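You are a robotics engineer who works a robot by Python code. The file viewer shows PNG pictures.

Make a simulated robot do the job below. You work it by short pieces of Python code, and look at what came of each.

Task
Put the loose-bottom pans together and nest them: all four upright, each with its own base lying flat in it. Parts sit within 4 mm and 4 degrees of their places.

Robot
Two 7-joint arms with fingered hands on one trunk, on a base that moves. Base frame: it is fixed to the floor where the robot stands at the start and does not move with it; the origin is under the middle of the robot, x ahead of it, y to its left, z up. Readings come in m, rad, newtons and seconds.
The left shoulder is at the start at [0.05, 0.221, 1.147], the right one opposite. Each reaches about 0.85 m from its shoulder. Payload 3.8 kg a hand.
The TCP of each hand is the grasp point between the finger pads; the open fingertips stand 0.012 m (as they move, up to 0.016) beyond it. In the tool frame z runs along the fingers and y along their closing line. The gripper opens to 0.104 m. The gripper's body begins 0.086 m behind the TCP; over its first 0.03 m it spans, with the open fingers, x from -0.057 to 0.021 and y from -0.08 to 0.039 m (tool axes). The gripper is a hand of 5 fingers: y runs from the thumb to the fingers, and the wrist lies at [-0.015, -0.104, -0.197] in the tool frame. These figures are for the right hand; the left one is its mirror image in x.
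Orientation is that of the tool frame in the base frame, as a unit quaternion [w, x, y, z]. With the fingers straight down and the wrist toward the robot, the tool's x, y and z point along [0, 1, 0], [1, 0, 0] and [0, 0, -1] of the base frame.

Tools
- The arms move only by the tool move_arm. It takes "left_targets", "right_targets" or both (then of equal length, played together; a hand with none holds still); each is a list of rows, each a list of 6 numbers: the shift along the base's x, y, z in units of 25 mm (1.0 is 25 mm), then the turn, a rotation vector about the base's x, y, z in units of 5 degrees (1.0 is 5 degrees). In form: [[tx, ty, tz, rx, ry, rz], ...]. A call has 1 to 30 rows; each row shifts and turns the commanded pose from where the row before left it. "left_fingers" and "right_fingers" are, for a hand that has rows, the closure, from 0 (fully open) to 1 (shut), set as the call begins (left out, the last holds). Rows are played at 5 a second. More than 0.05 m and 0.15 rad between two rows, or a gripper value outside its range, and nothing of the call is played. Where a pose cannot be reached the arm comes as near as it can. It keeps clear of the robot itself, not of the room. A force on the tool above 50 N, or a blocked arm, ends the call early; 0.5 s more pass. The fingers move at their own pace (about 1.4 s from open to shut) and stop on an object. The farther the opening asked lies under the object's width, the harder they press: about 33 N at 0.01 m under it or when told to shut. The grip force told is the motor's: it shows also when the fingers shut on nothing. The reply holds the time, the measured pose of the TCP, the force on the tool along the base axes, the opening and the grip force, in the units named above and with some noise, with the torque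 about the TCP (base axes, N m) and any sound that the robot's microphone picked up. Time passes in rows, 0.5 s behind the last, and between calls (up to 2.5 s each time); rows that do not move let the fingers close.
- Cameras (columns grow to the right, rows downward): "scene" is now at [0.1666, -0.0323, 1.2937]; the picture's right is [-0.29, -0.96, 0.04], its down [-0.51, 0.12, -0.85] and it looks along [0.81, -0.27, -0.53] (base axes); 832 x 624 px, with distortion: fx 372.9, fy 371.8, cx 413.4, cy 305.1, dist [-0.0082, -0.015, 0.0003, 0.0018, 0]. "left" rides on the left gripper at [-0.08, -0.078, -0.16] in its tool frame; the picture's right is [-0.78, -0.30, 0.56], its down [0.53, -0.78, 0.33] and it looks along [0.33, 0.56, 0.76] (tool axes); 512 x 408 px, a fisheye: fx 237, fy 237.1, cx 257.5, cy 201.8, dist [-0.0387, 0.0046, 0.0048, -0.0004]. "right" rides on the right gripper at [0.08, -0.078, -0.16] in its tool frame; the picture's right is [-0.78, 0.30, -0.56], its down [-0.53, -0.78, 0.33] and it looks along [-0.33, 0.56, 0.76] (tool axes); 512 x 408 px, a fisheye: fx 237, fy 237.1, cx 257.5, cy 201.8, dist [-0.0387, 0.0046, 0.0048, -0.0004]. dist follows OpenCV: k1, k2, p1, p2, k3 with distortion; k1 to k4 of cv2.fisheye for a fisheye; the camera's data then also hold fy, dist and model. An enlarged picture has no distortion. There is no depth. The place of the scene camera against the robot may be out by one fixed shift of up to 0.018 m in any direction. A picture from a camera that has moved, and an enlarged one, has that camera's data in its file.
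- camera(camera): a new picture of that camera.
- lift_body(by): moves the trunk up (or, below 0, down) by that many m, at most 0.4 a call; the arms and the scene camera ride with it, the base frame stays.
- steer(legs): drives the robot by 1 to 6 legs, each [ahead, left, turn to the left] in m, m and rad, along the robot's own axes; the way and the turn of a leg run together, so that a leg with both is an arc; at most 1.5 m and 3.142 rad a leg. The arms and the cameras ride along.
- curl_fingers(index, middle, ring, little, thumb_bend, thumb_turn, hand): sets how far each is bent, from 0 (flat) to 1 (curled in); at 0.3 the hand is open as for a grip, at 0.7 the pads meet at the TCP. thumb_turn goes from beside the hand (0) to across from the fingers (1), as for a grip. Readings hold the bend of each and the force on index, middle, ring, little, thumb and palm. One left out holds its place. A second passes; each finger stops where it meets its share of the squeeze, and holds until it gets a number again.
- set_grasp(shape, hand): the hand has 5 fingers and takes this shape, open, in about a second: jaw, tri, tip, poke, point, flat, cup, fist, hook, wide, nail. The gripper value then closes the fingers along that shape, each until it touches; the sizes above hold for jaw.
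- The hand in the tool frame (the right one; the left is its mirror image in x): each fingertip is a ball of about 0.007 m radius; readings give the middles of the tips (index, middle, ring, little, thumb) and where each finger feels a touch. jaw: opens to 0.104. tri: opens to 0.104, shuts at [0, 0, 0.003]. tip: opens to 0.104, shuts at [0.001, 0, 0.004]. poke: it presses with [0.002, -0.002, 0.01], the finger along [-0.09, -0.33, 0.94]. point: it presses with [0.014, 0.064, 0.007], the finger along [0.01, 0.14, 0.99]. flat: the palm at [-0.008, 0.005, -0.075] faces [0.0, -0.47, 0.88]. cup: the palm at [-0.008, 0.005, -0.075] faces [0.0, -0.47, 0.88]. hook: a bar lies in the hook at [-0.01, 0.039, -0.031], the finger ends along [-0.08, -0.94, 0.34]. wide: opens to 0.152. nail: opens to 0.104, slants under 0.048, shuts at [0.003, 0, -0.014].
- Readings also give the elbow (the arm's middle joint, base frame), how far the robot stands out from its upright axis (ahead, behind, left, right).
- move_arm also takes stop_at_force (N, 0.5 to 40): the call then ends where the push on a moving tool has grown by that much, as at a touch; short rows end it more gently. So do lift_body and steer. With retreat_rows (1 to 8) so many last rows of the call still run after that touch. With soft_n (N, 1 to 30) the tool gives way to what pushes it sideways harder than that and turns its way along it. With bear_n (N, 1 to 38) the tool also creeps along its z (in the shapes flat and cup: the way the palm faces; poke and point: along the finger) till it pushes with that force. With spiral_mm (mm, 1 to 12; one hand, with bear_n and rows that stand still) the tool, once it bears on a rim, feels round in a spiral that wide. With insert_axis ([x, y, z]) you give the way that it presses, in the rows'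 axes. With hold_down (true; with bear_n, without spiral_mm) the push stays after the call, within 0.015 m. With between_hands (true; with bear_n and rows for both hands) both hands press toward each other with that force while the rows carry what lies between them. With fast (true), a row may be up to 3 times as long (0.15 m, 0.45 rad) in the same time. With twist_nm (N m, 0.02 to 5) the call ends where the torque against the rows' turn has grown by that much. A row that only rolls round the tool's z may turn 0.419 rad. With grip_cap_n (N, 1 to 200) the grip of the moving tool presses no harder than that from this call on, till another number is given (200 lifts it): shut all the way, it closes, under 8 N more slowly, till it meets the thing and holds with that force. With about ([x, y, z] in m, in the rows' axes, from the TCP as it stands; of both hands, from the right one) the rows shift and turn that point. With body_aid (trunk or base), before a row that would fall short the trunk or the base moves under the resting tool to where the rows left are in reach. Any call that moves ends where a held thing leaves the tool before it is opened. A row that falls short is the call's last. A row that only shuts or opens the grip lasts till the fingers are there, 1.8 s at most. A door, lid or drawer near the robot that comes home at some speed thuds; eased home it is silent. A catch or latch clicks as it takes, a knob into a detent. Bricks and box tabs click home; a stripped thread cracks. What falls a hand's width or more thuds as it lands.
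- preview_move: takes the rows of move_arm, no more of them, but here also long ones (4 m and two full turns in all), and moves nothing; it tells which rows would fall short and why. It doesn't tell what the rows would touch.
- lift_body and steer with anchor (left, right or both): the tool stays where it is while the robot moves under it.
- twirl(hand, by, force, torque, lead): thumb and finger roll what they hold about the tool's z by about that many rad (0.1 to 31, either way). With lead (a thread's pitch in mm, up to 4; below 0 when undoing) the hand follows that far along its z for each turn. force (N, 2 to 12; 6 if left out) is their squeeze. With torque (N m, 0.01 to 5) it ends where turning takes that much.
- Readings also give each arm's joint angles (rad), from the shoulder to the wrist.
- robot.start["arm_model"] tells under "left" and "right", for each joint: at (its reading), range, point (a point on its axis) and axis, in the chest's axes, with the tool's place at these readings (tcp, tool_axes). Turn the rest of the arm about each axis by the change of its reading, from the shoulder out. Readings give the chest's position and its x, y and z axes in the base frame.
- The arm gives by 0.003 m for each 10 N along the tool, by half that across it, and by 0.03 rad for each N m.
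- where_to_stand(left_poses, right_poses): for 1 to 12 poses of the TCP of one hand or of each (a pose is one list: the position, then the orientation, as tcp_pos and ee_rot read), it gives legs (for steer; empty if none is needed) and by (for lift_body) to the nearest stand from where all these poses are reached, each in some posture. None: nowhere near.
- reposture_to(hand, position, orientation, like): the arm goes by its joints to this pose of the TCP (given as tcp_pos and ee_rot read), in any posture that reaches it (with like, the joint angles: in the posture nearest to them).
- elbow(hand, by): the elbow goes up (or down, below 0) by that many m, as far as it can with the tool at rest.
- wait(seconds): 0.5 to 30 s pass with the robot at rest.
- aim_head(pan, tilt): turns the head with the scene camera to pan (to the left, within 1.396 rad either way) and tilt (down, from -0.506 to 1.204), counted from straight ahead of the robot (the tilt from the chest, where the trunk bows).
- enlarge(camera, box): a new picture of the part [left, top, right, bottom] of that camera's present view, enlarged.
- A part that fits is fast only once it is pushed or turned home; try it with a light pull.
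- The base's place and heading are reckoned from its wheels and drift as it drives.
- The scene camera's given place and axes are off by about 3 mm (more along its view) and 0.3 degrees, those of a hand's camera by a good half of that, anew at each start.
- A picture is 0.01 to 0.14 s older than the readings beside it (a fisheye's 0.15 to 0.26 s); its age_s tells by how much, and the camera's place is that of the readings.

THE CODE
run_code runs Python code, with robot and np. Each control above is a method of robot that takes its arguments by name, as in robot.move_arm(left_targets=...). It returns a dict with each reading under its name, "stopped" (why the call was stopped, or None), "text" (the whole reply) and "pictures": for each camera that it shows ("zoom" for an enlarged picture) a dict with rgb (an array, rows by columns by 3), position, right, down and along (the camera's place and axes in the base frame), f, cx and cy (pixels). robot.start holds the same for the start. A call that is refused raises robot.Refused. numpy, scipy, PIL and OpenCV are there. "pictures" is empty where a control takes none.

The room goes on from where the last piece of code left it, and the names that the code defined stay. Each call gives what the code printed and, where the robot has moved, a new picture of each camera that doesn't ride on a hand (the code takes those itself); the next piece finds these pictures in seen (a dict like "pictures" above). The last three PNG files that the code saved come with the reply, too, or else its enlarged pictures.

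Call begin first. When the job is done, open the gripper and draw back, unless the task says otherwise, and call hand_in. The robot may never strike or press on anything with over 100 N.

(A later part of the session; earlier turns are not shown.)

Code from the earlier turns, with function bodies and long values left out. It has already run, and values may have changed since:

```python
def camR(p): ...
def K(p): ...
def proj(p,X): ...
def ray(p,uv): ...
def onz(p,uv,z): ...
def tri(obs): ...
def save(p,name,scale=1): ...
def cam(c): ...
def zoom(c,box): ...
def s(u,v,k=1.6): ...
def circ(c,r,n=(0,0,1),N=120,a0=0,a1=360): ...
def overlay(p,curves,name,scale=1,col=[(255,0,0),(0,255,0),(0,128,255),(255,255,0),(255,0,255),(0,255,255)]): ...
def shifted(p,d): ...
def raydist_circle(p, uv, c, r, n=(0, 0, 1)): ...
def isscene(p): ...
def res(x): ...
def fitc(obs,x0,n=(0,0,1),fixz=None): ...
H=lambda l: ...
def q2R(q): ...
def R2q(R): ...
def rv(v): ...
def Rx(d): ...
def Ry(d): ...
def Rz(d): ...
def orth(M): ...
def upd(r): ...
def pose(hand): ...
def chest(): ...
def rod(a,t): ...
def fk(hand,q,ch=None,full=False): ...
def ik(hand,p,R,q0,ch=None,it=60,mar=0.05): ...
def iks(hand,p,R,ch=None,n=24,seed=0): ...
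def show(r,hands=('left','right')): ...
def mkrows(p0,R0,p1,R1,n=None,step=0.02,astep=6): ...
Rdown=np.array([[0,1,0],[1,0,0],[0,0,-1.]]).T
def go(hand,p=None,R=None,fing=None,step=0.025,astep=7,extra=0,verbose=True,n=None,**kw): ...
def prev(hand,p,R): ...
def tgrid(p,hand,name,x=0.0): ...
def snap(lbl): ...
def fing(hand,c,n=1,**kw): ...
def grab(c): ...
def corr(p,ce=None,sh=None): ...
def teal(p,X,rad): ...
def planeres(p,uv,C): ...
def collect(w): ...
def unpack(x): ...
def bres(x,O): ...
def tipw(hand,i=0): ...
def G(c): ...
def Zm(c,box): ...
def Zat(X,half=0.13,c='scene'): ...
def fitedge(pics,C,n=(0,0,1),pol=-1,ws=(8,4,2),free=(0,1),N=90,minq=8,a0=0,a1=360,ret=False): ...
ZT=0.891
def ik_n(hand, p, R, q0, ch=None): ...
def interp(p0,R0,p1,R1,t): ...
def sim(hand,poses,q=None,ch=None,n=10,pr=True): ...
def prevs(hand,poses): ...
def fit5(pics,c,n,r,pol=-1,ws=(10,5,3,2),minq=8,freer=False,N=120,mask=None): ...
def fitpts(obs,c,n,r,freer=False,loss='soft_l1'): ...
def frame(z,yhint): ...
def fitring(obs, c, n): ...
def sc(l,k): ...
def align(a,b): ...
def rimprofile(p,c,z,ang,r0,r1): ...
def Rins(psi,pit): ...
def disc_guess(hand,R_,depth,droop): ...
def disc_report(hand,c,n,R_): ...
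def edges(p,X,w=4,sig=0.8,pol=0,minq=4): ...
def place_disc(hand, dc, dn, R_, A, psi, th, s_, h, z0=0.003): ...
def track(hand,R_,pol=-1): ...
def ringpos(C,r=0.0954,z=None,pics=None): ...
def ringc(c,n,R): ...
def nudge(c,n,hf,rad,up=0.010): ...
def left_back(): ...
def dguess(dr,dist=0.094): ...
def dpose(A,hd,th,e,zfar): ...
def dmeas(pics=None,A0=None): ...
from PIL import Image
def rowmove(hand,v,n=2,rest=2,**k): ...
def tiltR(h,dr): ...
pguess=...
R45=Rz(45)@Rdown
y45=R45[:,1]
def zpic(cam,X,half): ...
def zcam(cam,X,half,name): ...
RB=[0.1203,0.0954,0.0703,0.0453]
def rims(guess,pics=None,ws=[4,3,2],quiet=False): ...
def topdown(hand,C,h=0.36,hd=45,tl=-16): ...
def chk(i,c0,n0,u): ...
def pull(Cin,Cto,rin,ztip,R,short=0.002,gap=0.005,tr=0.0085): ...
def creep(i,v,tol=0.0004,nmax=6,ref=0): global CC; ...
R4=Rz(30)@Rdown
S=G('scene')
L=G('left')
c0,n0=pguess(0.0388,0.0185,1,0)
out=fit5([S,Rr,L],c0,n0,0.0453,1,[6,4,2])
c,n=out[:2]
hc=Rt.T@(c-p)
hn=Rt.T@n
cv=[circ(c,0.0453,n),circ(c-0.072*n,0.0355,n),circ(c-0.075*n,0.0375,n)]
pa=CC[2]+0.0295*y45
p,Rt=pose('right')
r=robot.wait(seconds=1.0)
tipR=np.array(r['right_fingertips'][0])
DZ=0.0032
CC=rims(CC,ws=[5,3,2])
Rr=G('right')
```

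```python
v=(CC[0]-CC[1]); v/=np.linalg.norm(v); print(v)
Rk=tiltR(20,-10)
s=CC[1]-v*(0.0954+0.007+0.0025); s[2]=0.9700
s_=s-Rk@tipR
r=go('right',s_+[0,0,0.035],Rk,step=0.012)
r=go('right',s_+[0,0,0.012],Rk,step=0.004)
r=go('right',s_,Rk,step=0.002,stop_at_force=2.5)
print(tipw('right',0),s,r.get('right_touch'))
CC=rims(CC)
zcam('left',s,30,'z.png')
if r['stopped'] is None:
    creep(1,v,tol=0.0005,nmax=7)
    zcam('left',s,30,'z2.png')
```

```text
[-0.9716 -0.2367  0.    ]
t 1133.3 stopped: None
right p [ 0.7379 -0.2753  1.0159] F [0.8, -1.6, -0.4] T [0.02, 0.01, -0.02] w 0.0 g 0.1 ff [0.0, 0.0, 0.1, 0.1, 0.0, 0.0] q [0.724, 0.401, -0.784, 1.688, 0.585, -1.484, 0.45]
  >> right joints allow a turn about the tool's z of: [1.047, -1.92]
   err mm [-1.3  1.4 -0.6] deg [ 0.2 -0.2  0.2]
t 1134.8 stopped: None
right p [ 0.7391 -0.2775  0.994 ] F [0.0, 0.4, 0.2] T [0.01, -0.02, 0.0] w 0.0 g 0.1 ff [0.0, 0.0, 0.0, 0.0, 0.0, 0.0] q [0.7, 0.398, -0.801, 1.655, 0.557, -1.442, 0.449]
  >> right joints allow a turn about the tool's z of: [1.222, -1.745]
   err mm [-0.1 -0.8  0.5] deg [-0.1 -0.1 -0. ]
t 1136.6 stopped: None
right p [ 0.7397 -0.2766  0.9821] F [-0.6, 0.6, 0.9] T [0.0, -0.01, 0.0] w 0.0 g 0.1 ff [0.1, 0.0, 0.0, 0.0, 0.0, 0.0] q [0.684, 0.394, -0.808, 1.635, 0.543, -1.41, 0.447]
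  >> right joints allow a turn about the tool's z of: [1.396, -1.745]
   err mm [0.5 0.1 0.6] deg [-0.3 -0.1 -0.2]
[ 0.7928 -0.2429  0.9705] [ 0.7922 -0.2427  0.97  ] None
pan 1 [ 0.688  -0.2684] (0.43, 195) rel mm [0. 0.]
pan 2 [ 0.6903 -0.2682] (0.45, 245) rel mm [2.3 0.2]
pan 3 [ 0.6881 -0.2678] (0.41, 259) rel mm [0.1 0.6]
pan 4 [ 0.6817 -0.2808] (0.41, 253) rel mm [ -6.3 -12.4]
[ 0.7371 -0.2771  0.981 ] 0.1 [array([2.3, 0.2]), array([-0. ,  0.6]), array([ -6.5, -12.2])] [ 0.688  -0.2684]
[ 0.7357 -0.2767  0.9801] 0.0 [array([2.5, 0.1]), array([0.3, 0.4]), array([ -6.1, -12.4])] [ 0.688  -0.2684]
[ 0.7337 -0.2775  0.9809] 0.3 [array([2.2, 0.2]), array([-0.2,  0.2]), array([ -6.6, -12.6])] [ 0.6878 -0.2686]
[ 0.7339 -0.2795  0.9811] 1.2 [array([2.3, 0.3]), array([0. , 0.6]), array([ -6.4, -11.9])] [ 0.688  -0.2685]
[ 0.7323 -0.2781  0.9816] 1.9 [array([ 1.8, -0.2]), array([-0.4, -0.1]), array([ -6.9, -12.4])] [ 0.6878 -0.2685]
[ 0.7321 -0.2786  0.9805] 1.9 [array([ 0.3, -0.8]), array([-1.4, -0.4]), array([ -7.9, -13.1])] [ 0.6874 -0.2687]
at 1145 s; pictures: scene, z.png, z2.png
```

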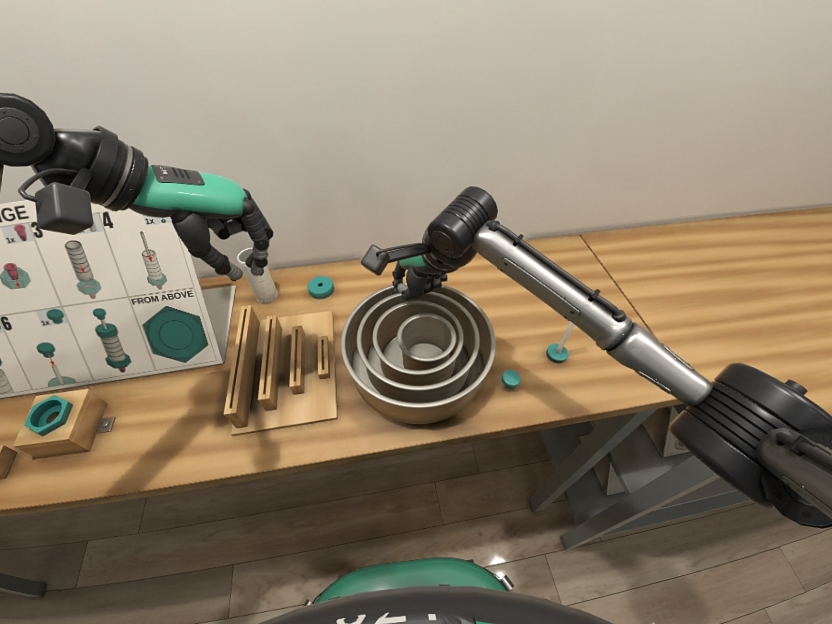

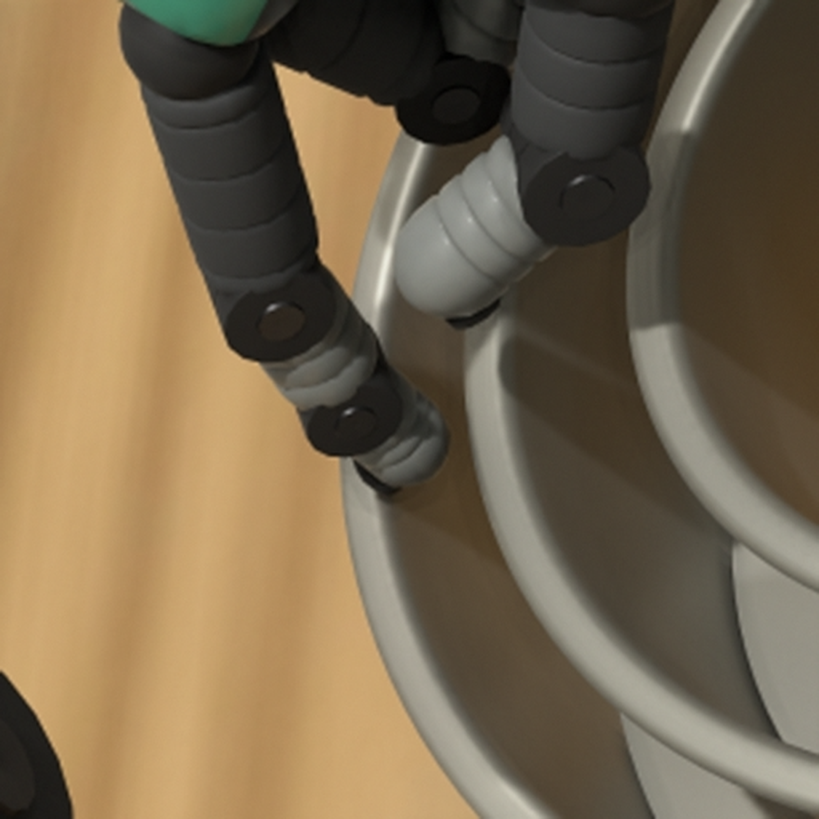

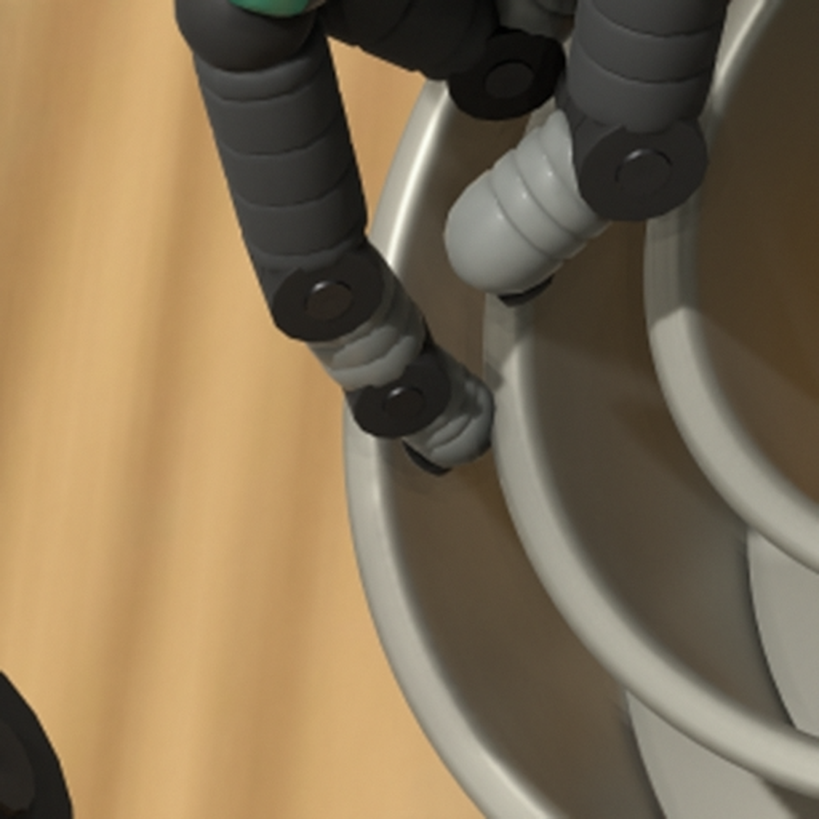

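```python
r=rowmove('right',-0.003*v+[0,0,0.003],n=1,rest=1)
p,Rt=pose('right')
r=go('right',p+[0,0,0.035],Rt,step=0.008)
CC=rims(CC)
Rk=tiltR(45,-8)
tgt=(CC[0]+CC[1]+CC[2])/3
v,s_,e_=pull(CC[3],tgt,0.0381,0.956,Rk,short=0.004,gap=0.006,tr=0.009)
print(v,s_,e_)
r=go('right',s_+[0,0,0.045],Rk,step=0.01)
r=go('right',s_,Rk,step=0.004,stop_at_force=2.5)
if r['stopped'] is None:
    r=go('right',e_,Rk,step=0.0012,stop_at_force=4)
    print(r.get('right_touch'))
    CC=rims([CC[0],CC[1],CC[2],tgt-0.004*v],ws=[6,4,2])
zcam('left',CC[0]+[0,0,0.07],45,'z.png');
```

```text
t 1147.2 stopped: None
right p [ 0.7334 -0.279   1.0191] F [0.3, 0.4, -0.2] T [-0.05, 0.03, 0.02] w 0.0961 g 0.1 ff [0.1, 0.1, 0.0, 0.0, 0.0, 0.1] q [0.717, 0.405, -0.778, 1.709, 0.576, -1.504, 0.459]
  >> right joints allow a turn about the tool's z of: [1.047, -1.92]
   err mm [ 0.6 -0.7  0.9] deg [0.  0.  0.2]
pan 1 [ 0.6876 -0.2688] (0.41, 194) rel mm [0. 0.]
pan 2 [ 0.6877 -0.2692] (0.76, 261) rel mm [ 0.1 -0.5]
pan 3 [ 0.6862 -0.269 ] (0.7, 269) rel mm [-1.4 -0.3]
pan 4 [ 0.6793 -0.2821] (0.47, 255) rel mm [ -8.2 -13.4]
[0.5113 0.8594 0.    ] [ 0.6572 -0.3158  0.9654] [ 0.666  -0.3009  0.9654]
t 1150.0 stopped: None
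right p [ 0.6562 -0.3151  1.0095] F [0.7, 0.0, -0.3] T [-0.02, 0.03, 0.02] w 0.0961 g 0.1 ff [0.0, 0.1, 0.0, 0.1, 0.0, 0.0] q [0.546, 0.689, -0.728, 2.0, 0.857, -1.367, 0.086]
  >> right joints allow a turn about the tool's z of: [1.222, -3.142]
   err mm [-1.   0.7 -0.9] deg [-0.   0.1  0.1]
t 1152.8 stopped: None
right p [ 0.659  -0.3173  0.9654] F [1.1, -0.4, -0.3] T [-0.01, 0.01, -0.02] w 0.0961 g 0.1 ff [0.0, 0.0, 0.0, 0.0, 0.0, 0.0] q [0.489, 0.681, -0.763, 1.93, 0.806, -1.265, 0.049]
  >> right joints allow a turn about the tool's z of: [1.92, -3.142]
   err mm [ 1.8 -1.5  0. ] deg [-0.1  0.2  0.1]
t 1156.3 stopped: None
right p [ 0.6649 -0.3008  0.9649] F [-0.8, -1.0, -0.1] T [0.02, -0.01, -0.03] w 0.0 g 0.1 ff [0.4, 0.0, 0.0, 0.1, 0.1, 0.1] q [0.518, 0.625, -0.785, 1.894, 0.773, -1.281, 0.07]
  >> right joints allow a turn about the tool's z of: [1.745, -3.142]
   err mm [-1.1  0.1 -0.5] deg [-0.1  0.2 -0.3]
[[0.019, 0.0694, -0.0031], None, None, None, None]
pan 1 [ 0.6875 -0.2686] (0.45, 204) rel mm [0. 0.]
pan 2 [ 0.6879 -0.2682] (0.45, 227) rel mm [0.4 0.5]
pan 3 [ 0.6872 -0.2655] (0.46, 225) rel mm [-0.3  3.1]
pan 4 [ 0.6851 -0.2711] (0.44, 178) rel mm [-2.4 -2.5]
at 1157 s; pictures: scene, z.png
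```

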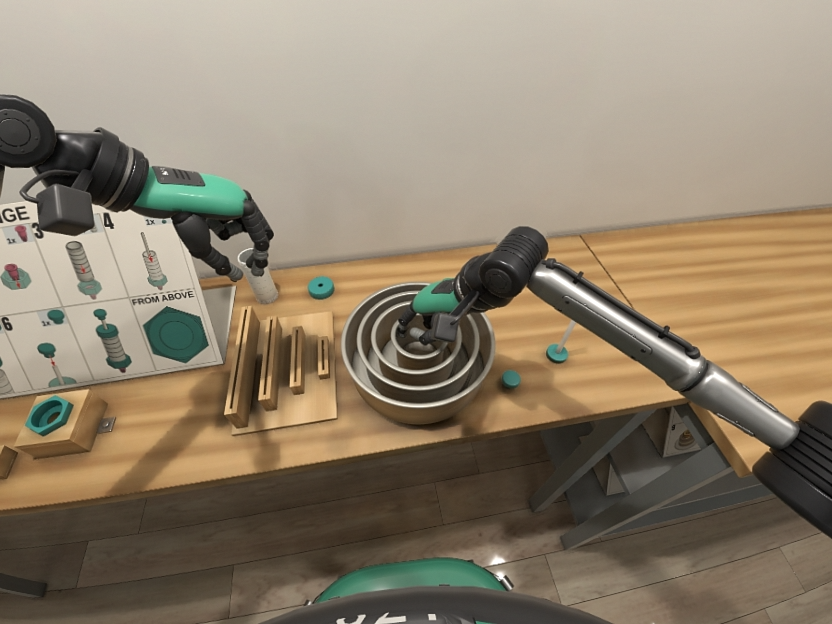

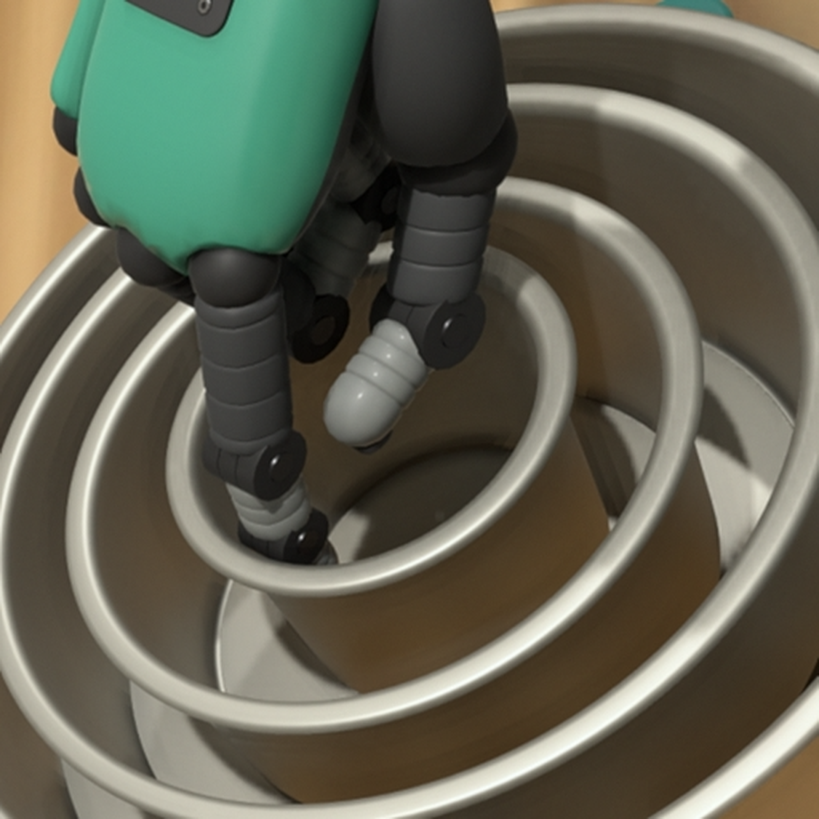

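```python
w=(CC[2]-CC[3]); w/=np.linalg.norm(w); print(w)
creep(3,w,tol=0.0006,nmax=9,ref=2)
r=rowmove('right',-0.007*v,n=2,rest=0)
p,Rt=pose('right')
r=go('right',p+[0,0,0.045],Rt,step=0.008,stop_at_force=4)
p_,R_=topdown('right',CC[0])
r=go('right',p_,R_,step=0.015)
CC=rims(CC); Rr=G('right'); CT=rims(CC,pics=[Rr])
save(Rr,'r.png',2)
```

```text
[0.339  0.9408 0.    ]
[ 0.6663 -0.2986  0.9649] 0.4 [array([ 0. , -0.4]), array([-0.7,  2.6]), array([-2.8, -2.9])] [ 0.6873 -0.2688]
[ 0.6679 -0.2968  0.9663] 0.3 [array([ 0.2, -0.1]), array([-0.2,  3.4]), array([-0.9,  0.4])] [ 0.6875 -0.2686]
[ 0.6674 -0.2949  0.9655] 0.3 [array([ 0.4, -0. ]), array([0.1, 3.6]), array([-0.4,  1. ])] [ 0.6875 -0.2686]
[ 0.668  -0.2939  0.9652] 0.3 [array([ 0.1, -0.2]), array([-0.2,  3.6]), array([-0.5,  1.9])] [ 0.6873 -0.2687]
[ 0.668  -0.2929  0.9665] 0.2 [array([ 0.5, -0.2]), array([0.6, 4. ]), array([1.2, 3.4])] [ 0.6873 -0.2686]
t 1165.7 stopped: None
right p [ 0.6647 -0.3     1.0112] F [-0.7, -0.1, -0.7] T [0.0, -0.02, 0.03] w 0.0 g 0.1 ff [0.0, 0.1, 0.1, 0.0, 0.1, 0.0] q [0.576, 0.63, -0.75, 1.96, 0.824, -1.386, 0.103]
  >> right joints allow a turn about the tool's z of: [1.222, -3.142]
   err mm [ 0.2 -1.   0.3] deg [-0.  -0.  -0.1]
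t 1167.7 stopped: None
right p [ 0.765  -0.301   1.0749] F [0.4, -0.1, 0.9] T [-0.01, 0.03, -0.02] w 0.0 g 0.1 ff [0.0, 0.0, 0.0, 0.0, 0.1, 0.1] q [0.958, 0.391, -0.77, 1.461, 0.925, -1.58, -0.079]
  >> right joints allow a turn about the tool's z of: [2.443, -1.222]
   err mm [-0.7  2.4 -0.8] deg [ 0.1 -0.2  0.1]
pan 1 [ 0.6875 -0.2683] (0.42, 240) rel mm [0. 0.]
pan 2 [ 0.6878 -0.2684] (0.43, 270) rel mm [ 0.3 -0.1]
pan 3 [ 0.6876 -0.2644] (0.45, 270) rel mm [0.1 3.9]
pan 4 [ 0.6883 -0.2647] (0.52, 249) rel mm [0.8 3.6]
pan 1 [ 0.6875 -0.2676] (0.33, 84) rel mm [0. 0.]
pan 2 [ 0.6877 -0.2677] (0.29, 90) rel mm [ 0.2 -0.1]
pan 3 [ 0.6875 -0.2634] (0.29, 89) rel mm [-0.   4.2]
pan 4 [ 0.6888 -0.2636] (0.43, 72) rel mm [1.3 4. ]
at 1168 s; pictures: scene, r.png
```

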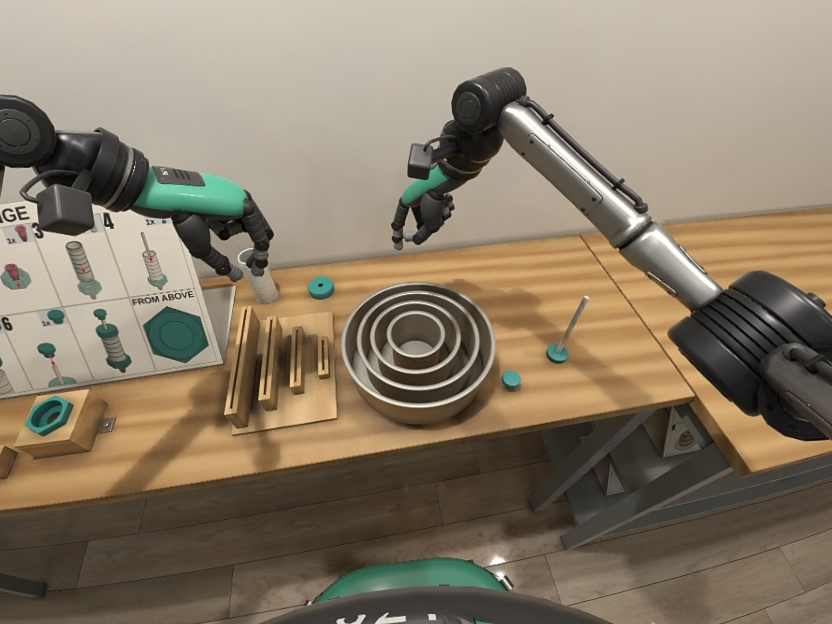

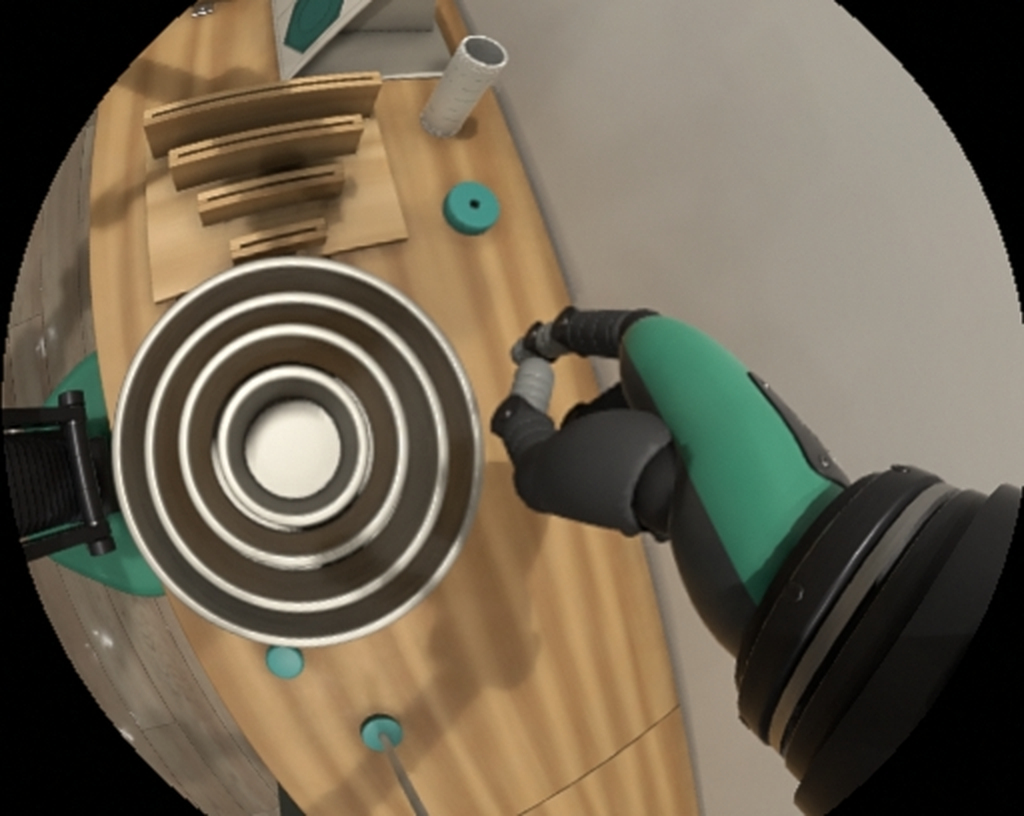

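```python
m34=(CC[2]*2+CC[3])/3
v=(CC[1]-m34); v/=np.linalg.norm(v); print(v)
Rk=tiltR(68,-10)
s=CC[2]-v*(0.0703+0.0075); s[2]=0.9728
s_=s-Rk@tipR
sim('right',[(s_+[0,0,0.035],Rk),(s_,Rk)])
r=go('right',s_+[0,0,0.035],Rk,step=0.012)
r=go('right',s_+[0,0,0.012],Rk,step=0.004)
r=go('right',s_,Rk,step=0.002,stop_at_force=2.5)
print(tipw('right',0),s,r.get('right_touch'))
CC=rims(CC)
zcam('scene',s,35,'z.png')
if r['stopped'] is None:
    creep(2,v,tol=0.0009,nmax=9,ref=1)
    r=rowmove('right',-0.002*v+[0,0,0.004],n=1,rest=1)
p,Rt=pose('right')
r=go('right',p+[0,0,0.035],Rt,step=0.008)
p_,R_=topdown('right',CC[0])
r=go('right',p_,R_,step=0.015)
CC=rims(CC); Rr=G('right'); CT=rims(CC,pics=[Rr])
save(Rr,'r.png',2)
```

```text
[-0.0183 -0.9998  0.    ]
right [ 0.679 -0.249  1.019] err 0.0001 margin 0.45 q [ 0.88  0.55 -1.02  1.74  1.12 -1.32 -0.22] elbow [ 0.46 -0.57  1.18] wrist [ 0.67 -0.32  1.23]
right [ 0.679 -0.249  0.984] err 0.0 margin 0.7 q [ 0.9   0.58 -1.13  1.7   1.13 -1.2  -0.23] elbow [ 0.46 -0.57  1.18] wrist [ 0.67 -0.32  1.2 ]
t 1170.7 stopped: None
right p [ 0.6795 -0.2508  1.0192] F [0.3, -0.6, -0.7] T [0.03, -0.01, 0.0] w 0.0 g 0.0 ff [0.0, 0.0, 0.1, 0.0, 0.0, 0.1] q [0.735, 0.459, -0.822, 1.744, 0.993, -1.447, -0.293]
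  >> right joints allow a turn about the tool's z of: [1.571, -2.618]
   err mm [ 0.7 -2.1 -0.1] deg [ 0.1  0.1 -0.2]
t 1172.2 stopped: None
right p [ 0.6794 -0.2476  0.9974] F [0.3, 0.6, 0.4] T [0.0, 0.02, 0.0] w 0.0 g 0.0 ff [0.0, 0.1, 0.0, 0.1, 0.1, 0.0] q [0.709, 0.454, -0.841, 1.714, 0.974, -1.401, -0.323]
  >> right joints allow a turn about the tool's z of: [1.745, -2.618]
   err mm [0.6 1.1 1.1] deg [0.1 0.1 0.3]
t 1174.0 stopped: None
right p [ 0.6783 -0.2495  0.9832] F [0.8, -0.5, 0.0] T [0.03, -0.02, 0.0] w 0.0 g 0.1 ff [0.2, 0.0, 0.0, 0.0, 0.0, 0.1] q [0.689, 0.456, -0.85, 1.698, 0.963, -1.372, -0.337]
  >> right joints allow a turn about the tool's z of: [1.92, -2.618]
   err mm [-0.5 -0.8 -1.1] deg [0.1 0.1 0.3]
[ 0.6877 -0.1859  0.9726] [ 0.6891 -0.1866  0.9728] [[0.0191, 0.068, 0.0039], None, None, None, None]
pan 1 [ 0.6874 -0.2684] (0.43, 194) rel mm [0. 0.]
pan 2 [ 0.6877 -0.2689] (0.48, 204) rel mm [ 0.3 -0.5]
pan 3 [ 0.6879 -0.2644] (0.55, 203) rel mm [0.4 4. ]
pan 4 [ 0.6887 -0.2649] (0.42, 166) rel mm [1.3 3.5]
[ 0.6783 -0.2508  0.9824] 0.2 [array([ 0.3, -0.3]), array([0.5, 4. ]), array([1.4, 3.6])] [ 0.6873 -0.2686]
[ 0.6769 -0.2525  0.983 ] 0.9 [array([ 0.1, -0.2]), array([-0.1,  3.8]), array([0.3, 3.4])] [ 0.6874 -0.2685]
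[ 0.6794 -0.2539  0.9827] 0.8 [array([ 0.2, -1. ]), array([0.3, 0.2]), array([ 0.9, -0.1])] [ 0.6875 -0.2686]
[ 0.6766 -0.255   0.9839] 0.7 [array([ 0.2, -1.2]), array([ 0.2, -0.5]), array([ 0.8, -1. ])] [ 0.6874 -0.2687]
t 1181.5 stopped: None
right p [ 0.6772 -0.2533  1.0215] F [0.1, 0.1, -0.2] T [-0.01, 0.0, 0.0] w 0.096 g 0.1 ff [0.0, 0.0, 0.1, 0.1, 0.0, 0.0] q [0.735, 0.466, -0.817, 1.752, 0.998, -1.452, -0.293]
  >> right joints allow a turn about the tool's z of: [1.571, -2.618]
   err mm [ 0.  -0.7 -1.4] deg [0. 0. 0.]
t 1183.5 stopped: None
right p [ 0.7671 -0.3037  1.076 ] F [-0.5, 0.8, -0.4] T [0.03, -0.02, -0.01] w 0.096 g 0.0 ff [0.0, 0.0, 0.1, 0.0, 0.0, 0.0] q [0.963, 0.382, -0.766, 1.45, 0.918, -1.588, -0.084]
  >> right joints allow a turn about the tool's z of: [2.443, -1.222]
   err mm [ 1.3 -0.2  0.3] deg [-0.2  0.2  0. ]
pan 1 [ 0.6875 -0.2685] (0.44, 241) rel mm [0. 0.]
pan 2 [ 0.6875 -0.2695] (0.4, 270) rel mm [-0.  -0.9]
pan 3 [ 0.6874 -0.2686] (0.42, 270) rel mm [-0.1 -0. ]
pan 4 [ 0.6881 -0.2689] (0.43, 242) rel mm [ 0.6 -0.4]
pan 1 [ 0.687  -0.2681] (0.59, 85) rel mm [0. 0.]
pan 2 [ 0.6872 -0.2692] (0.29, 90) rel mm [ 0.2 -1.1]
pan 3 [ 0.6871 -0.2683] (0.29, 90) rel mm [ 0.1 -0.2]
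pan 4 [ 0.6874 -0.2688] (0.25, 53) rel mm [ 0.4 -0.7]
at 1184 s; pictures: scene, z.png, r.png
```

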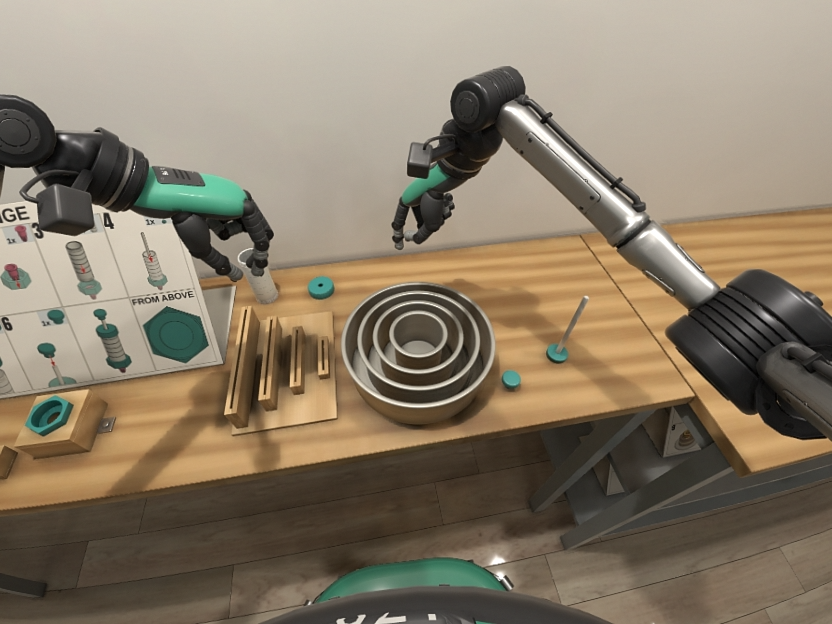

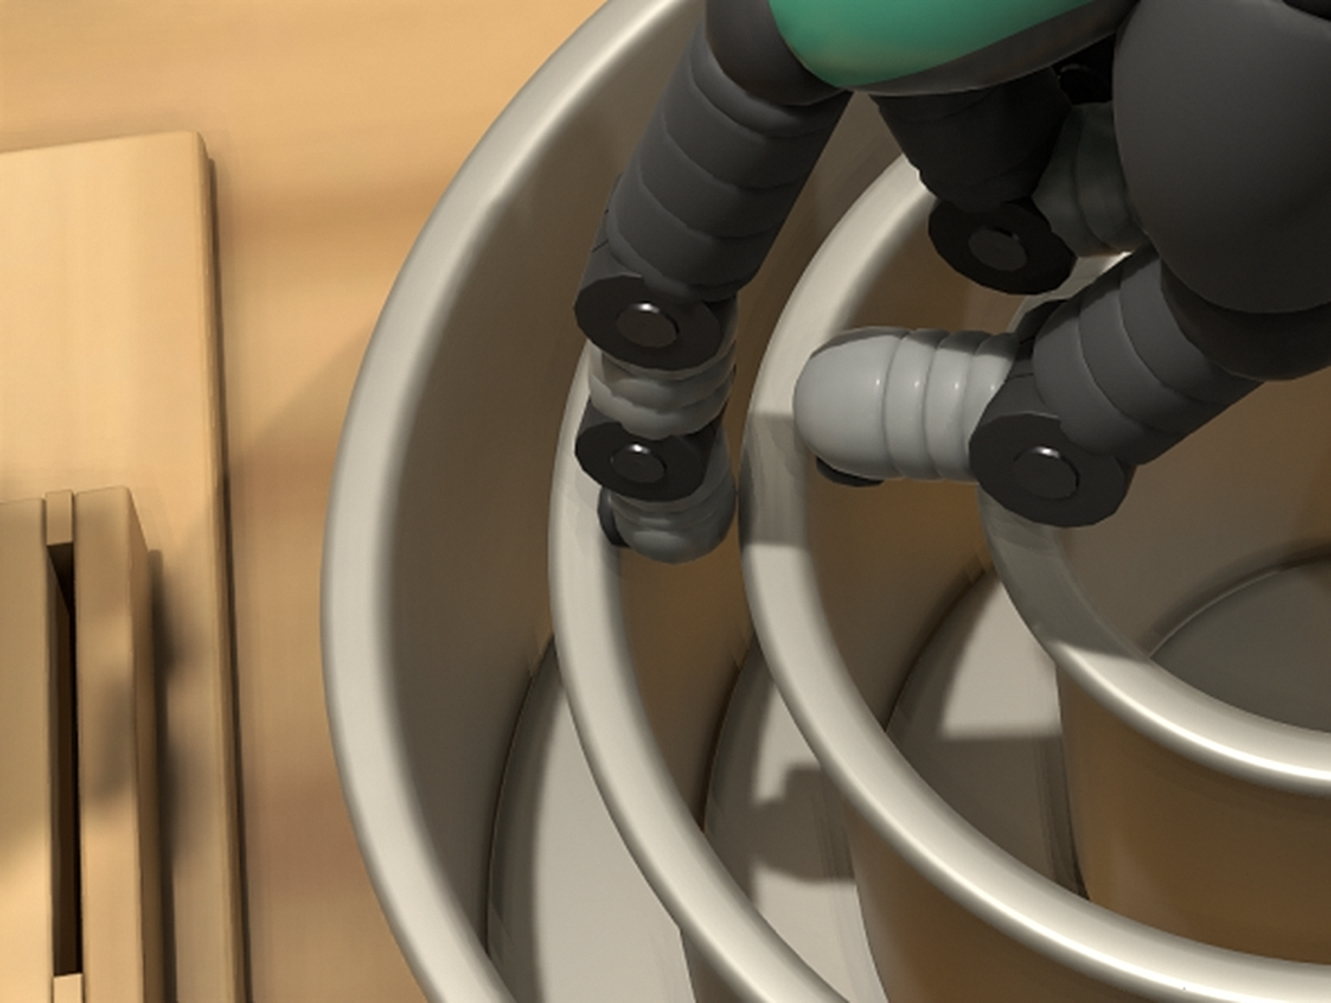

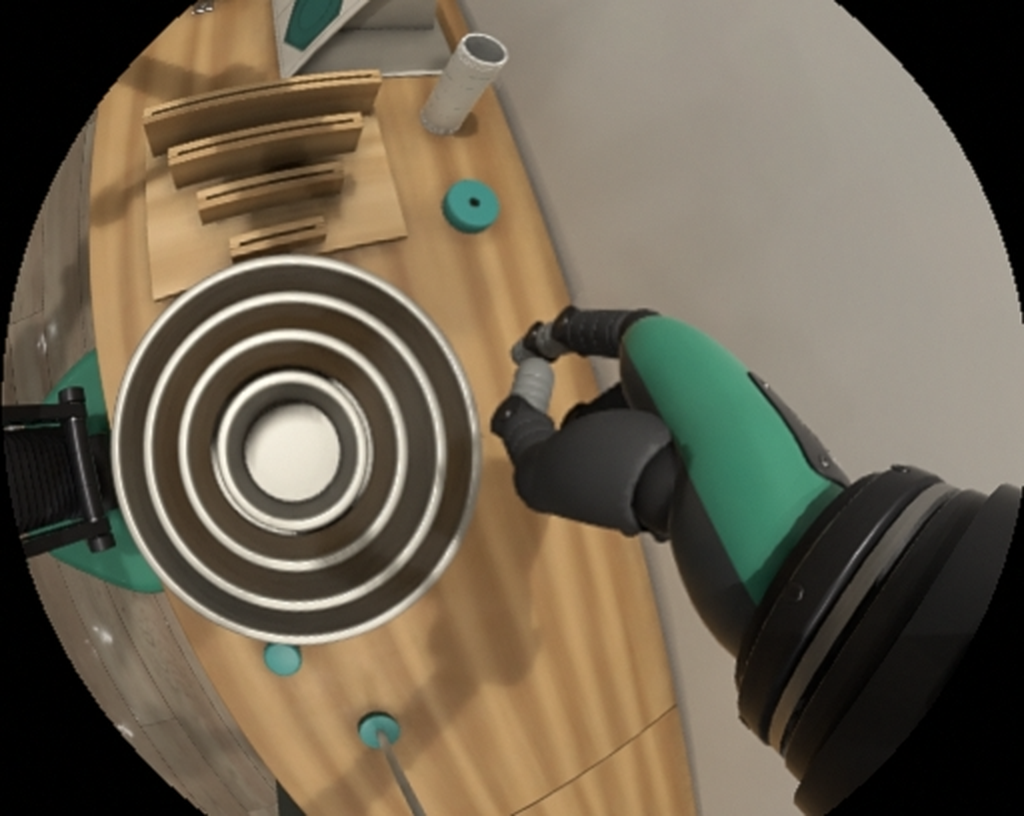

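```python
Z=Zat(CC[0]+[0,0,0.05],0.16); L=G('left'); Rr=G('right'); S=G('scene')
for i in range(4):
    out=fit5([S,L,Rr],CC[i]+[0,0,0.075+DZ*i],np.array([0,0,1.]),RB[i],1,[3,2])
    print(i+1,out[0],'height mm %.1f'%(1e3*(out[0][2]-ZT)),'tilt %.1f'%np.degrees(np.arccos(out[1][2])),out[3:])
cv=[circ(CC[i]+[0,0,0.075+DZ*i],RB[i],[0,0,1]) for i in range(4)]+[circ(CC[3]+[0,0,4*DZ],0.0355,[0,0,1])]
overlay(Z,cv,'z.png',1.4)
zcam('right',CC[0]+[0,0,0.05],50,'z2.png')
zcam('left',CC[0]+[0,0,0.05],80,'z3.png');
```

```text
1 [ 0.6875 -0.2685  0.9662] height mm 75.2 tilt 0.4 (0.44, 328)
2 [ 0.6871 -0.2693  0.9704] height mm 79.4 tilt 0.3 (0.37, 366)
3 [ 0.6867 -0.2684  0.9739] height mm 82.9 tilt 0.2 (0.37, 366)
4 [ 0.6867 -0.2687  0.9778] height mm 86.8 tilt 0.5 (0.38, 334)
at 1184 s; pictures: z.png, z2.png, z3.png
```

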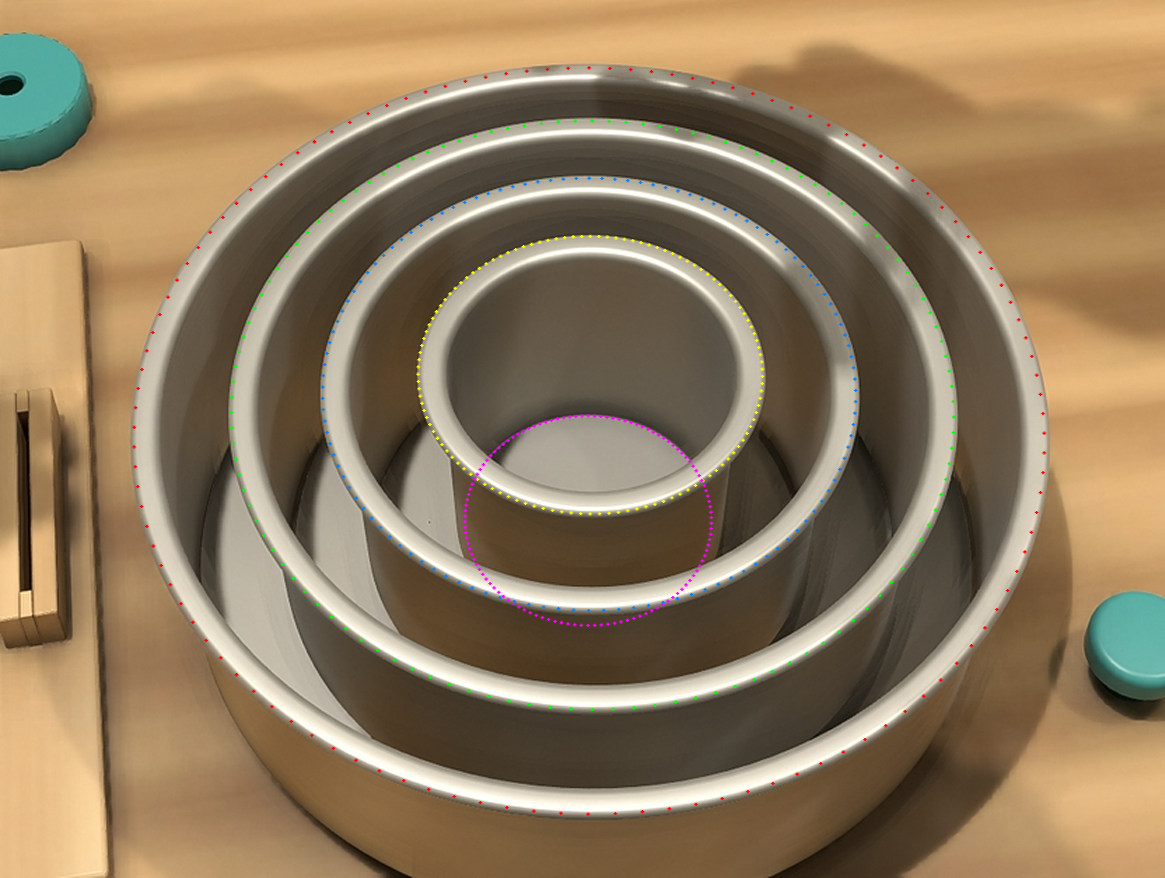

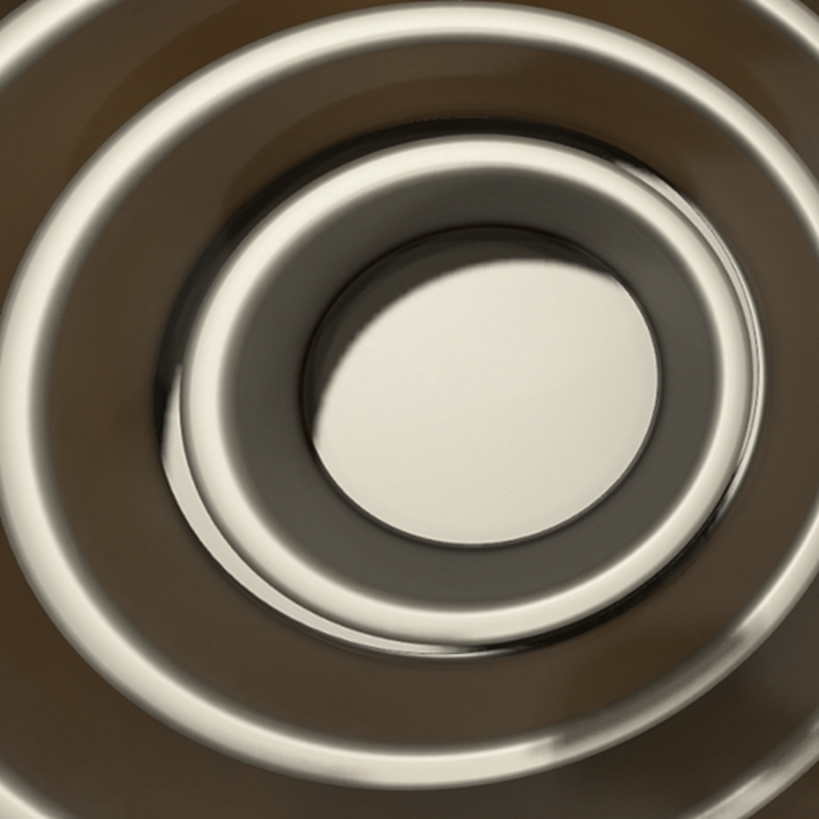

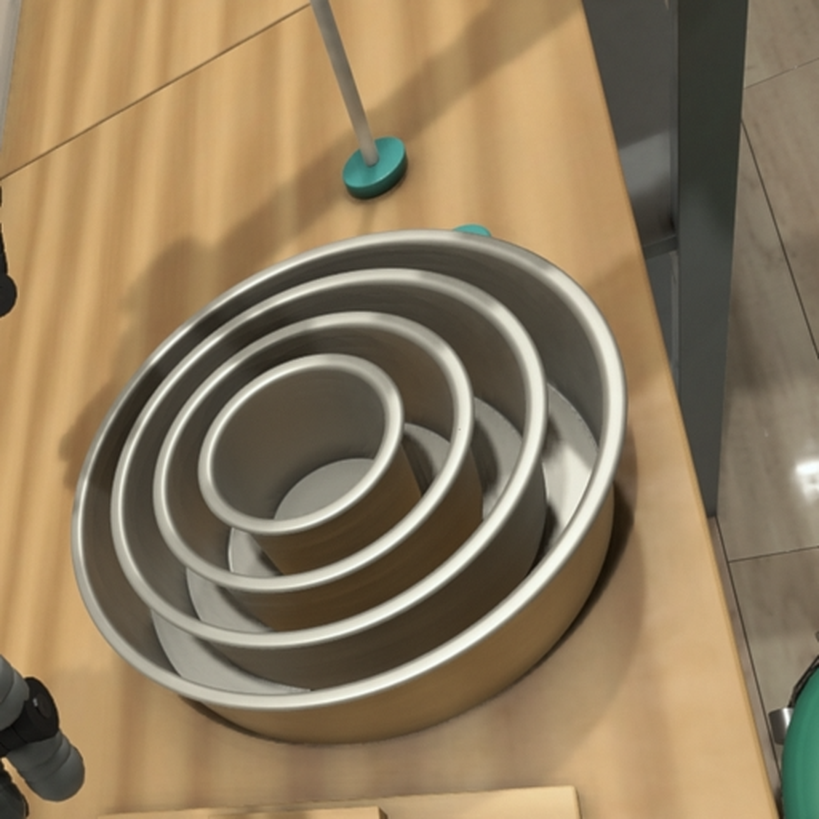

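```python
b4=circ(CC[3]+[0,0,0.0152],0.0355,[0,0,1])
overlay(L,[b4],'l.png',3)
im=Image.open('l.png'); u=proj(L,np.array([CC[3]+[0,0,0.04]]))[0]*3
im.crop((int(u[0]-130),int(u[1]-130),int(u[0]+130),int(u[1]+130))).resize((780,780),Image.LANCZOS).save('l.png')
r=go('right',np.array([0.74,-0.36,1.22]),Rz(35)@Rdown,step=0.02)
r=go('right',np.array([0.60,-0.56,1.25]),Rz(25)@Rdown,step=0.025)
r=go('left',np.array([0.66,-0.02,1.25]),Rins(-45,88),step=0.02)
r=go('left',np.array([0.58,0.10,1.26]),Rins(-30,88),step=0.02)
for h in ('left','right'):
    r=robot.set_grasp(shape='jaw',hand=h); upd(r)
r=robot.move_arm(left_targets=[[0]*6]*3,right_targets=[[0]*6]*3,left_fingers=0.0,right_fingers=0.0); upd(r)
r=robot.wait(seconds=8); upd(r); print(r['left_width'],r['right_width'],r['left_tcp_pos'],r['right_tcp_pos'])
S=G('scene'); L=G('left'); Rr=G('right')
for i in range(4):
    out=fit5([S,L,Rr],CC[i]+[0,0,0.075+0.0038*i],np.array([0,0,1.]),RB[i],1,[3,2])
    print(i+1,out[0],'tilt %.1f'%np.degrees(np.arccos(out[1][2])),out[3:])
save(S,'s.png',1.5)
```

```text
t 1186.2 stopped: None
right p [ 0.7376 -0.3591  1.2196] F [0.7, 0.2, 1.0] T [0.01, 0.02, -0.02] w 0.096 g 0.1 ff [0.0, 0.0, 0.0, 0.0, 0.0, 0.1] q [0.939, 0.602, -0.482, 1.861, 1.021, -1.667, 0.133]
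  >> right joints allow a turn about the tool's z of: [3.142, -2.094]
   err mm [-2.4  0.9 -0.4] deg [-0.2 -0.   0.2]
t 1188.7 stopped: None
right p [ 0.602  -0.5603  1.2517] F [0.2, -0.1, -0.2] T [-0.02, -0.03, 0.01] w 0.096 g 0.0 ff [0.1, 0.1, 0.1, 0.0, 0.0, 0.1] q [0.209, 1.033, 0.476, 2.192, 1.419, -1.772, 0.038]
  >> right joints allow a turn about the tool's z of: [1.222, -1.571]
   err mm [ 2.  -0.3  1.7] deg [ 0.4 -0.1  0.1]
t 1190.5 stopped: None
left p [ 0.6624 -0.0214  1.2494] F [-0.7, 0.0, 0.0] T [-0.01, 0.0, -0.02] w 0.0058 g 0.1 ff [0.0, 0.0, 0.1, 0.0, 0.0, 0.0] q [0.808, 0.883, -0.279, 2.079, 1.384, -1.646, 0.016]
  >> left joints allow a turn about the tool's z of: [2.967, -3.142]
   err mm [ 2.4 -1.4 -0.6] deg [-0.1 -0.3 -0.2]
t 1192.7 stopped: None
left p [0.5791 0.1011 1.2602] F [0.2, 0.3, 0.0] T [0.0, 0.01, 0.01] w 0.0058 g 0.1 ff [0.1, 0.1, 0.0, 0.1, 0.1, 0.0] q [0.171, 1.04, 0.529, 2.271, 1.511, -1.756, 0.042]
  >> left joints allow a turn about the tool's z of: [1.571, -2.967]
   err mm [-0.9  1.1  0.2] deg [0.2 0.2 0.1]
0.0978 0.104 [0.5788, 0.1011, 1.2603] [0.6026, -0.5615, 1.2513]
1 [ 0.6868 -0.2685  0.9668] tilt 0.2 (0.6, 342)
2 [ 0.6869 -0.2693  0.9705] tilt 0.5 (0.52, 366)
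3 [ 0.6866 -0.2683  0.9736] tilt 0.6 (0.55, 366)
4 [ 0.6871 -0.2682  0.9763] tilt 1.1 (0.57, 366)
at 1207 s; pictures: scene, l.png, s.png
```

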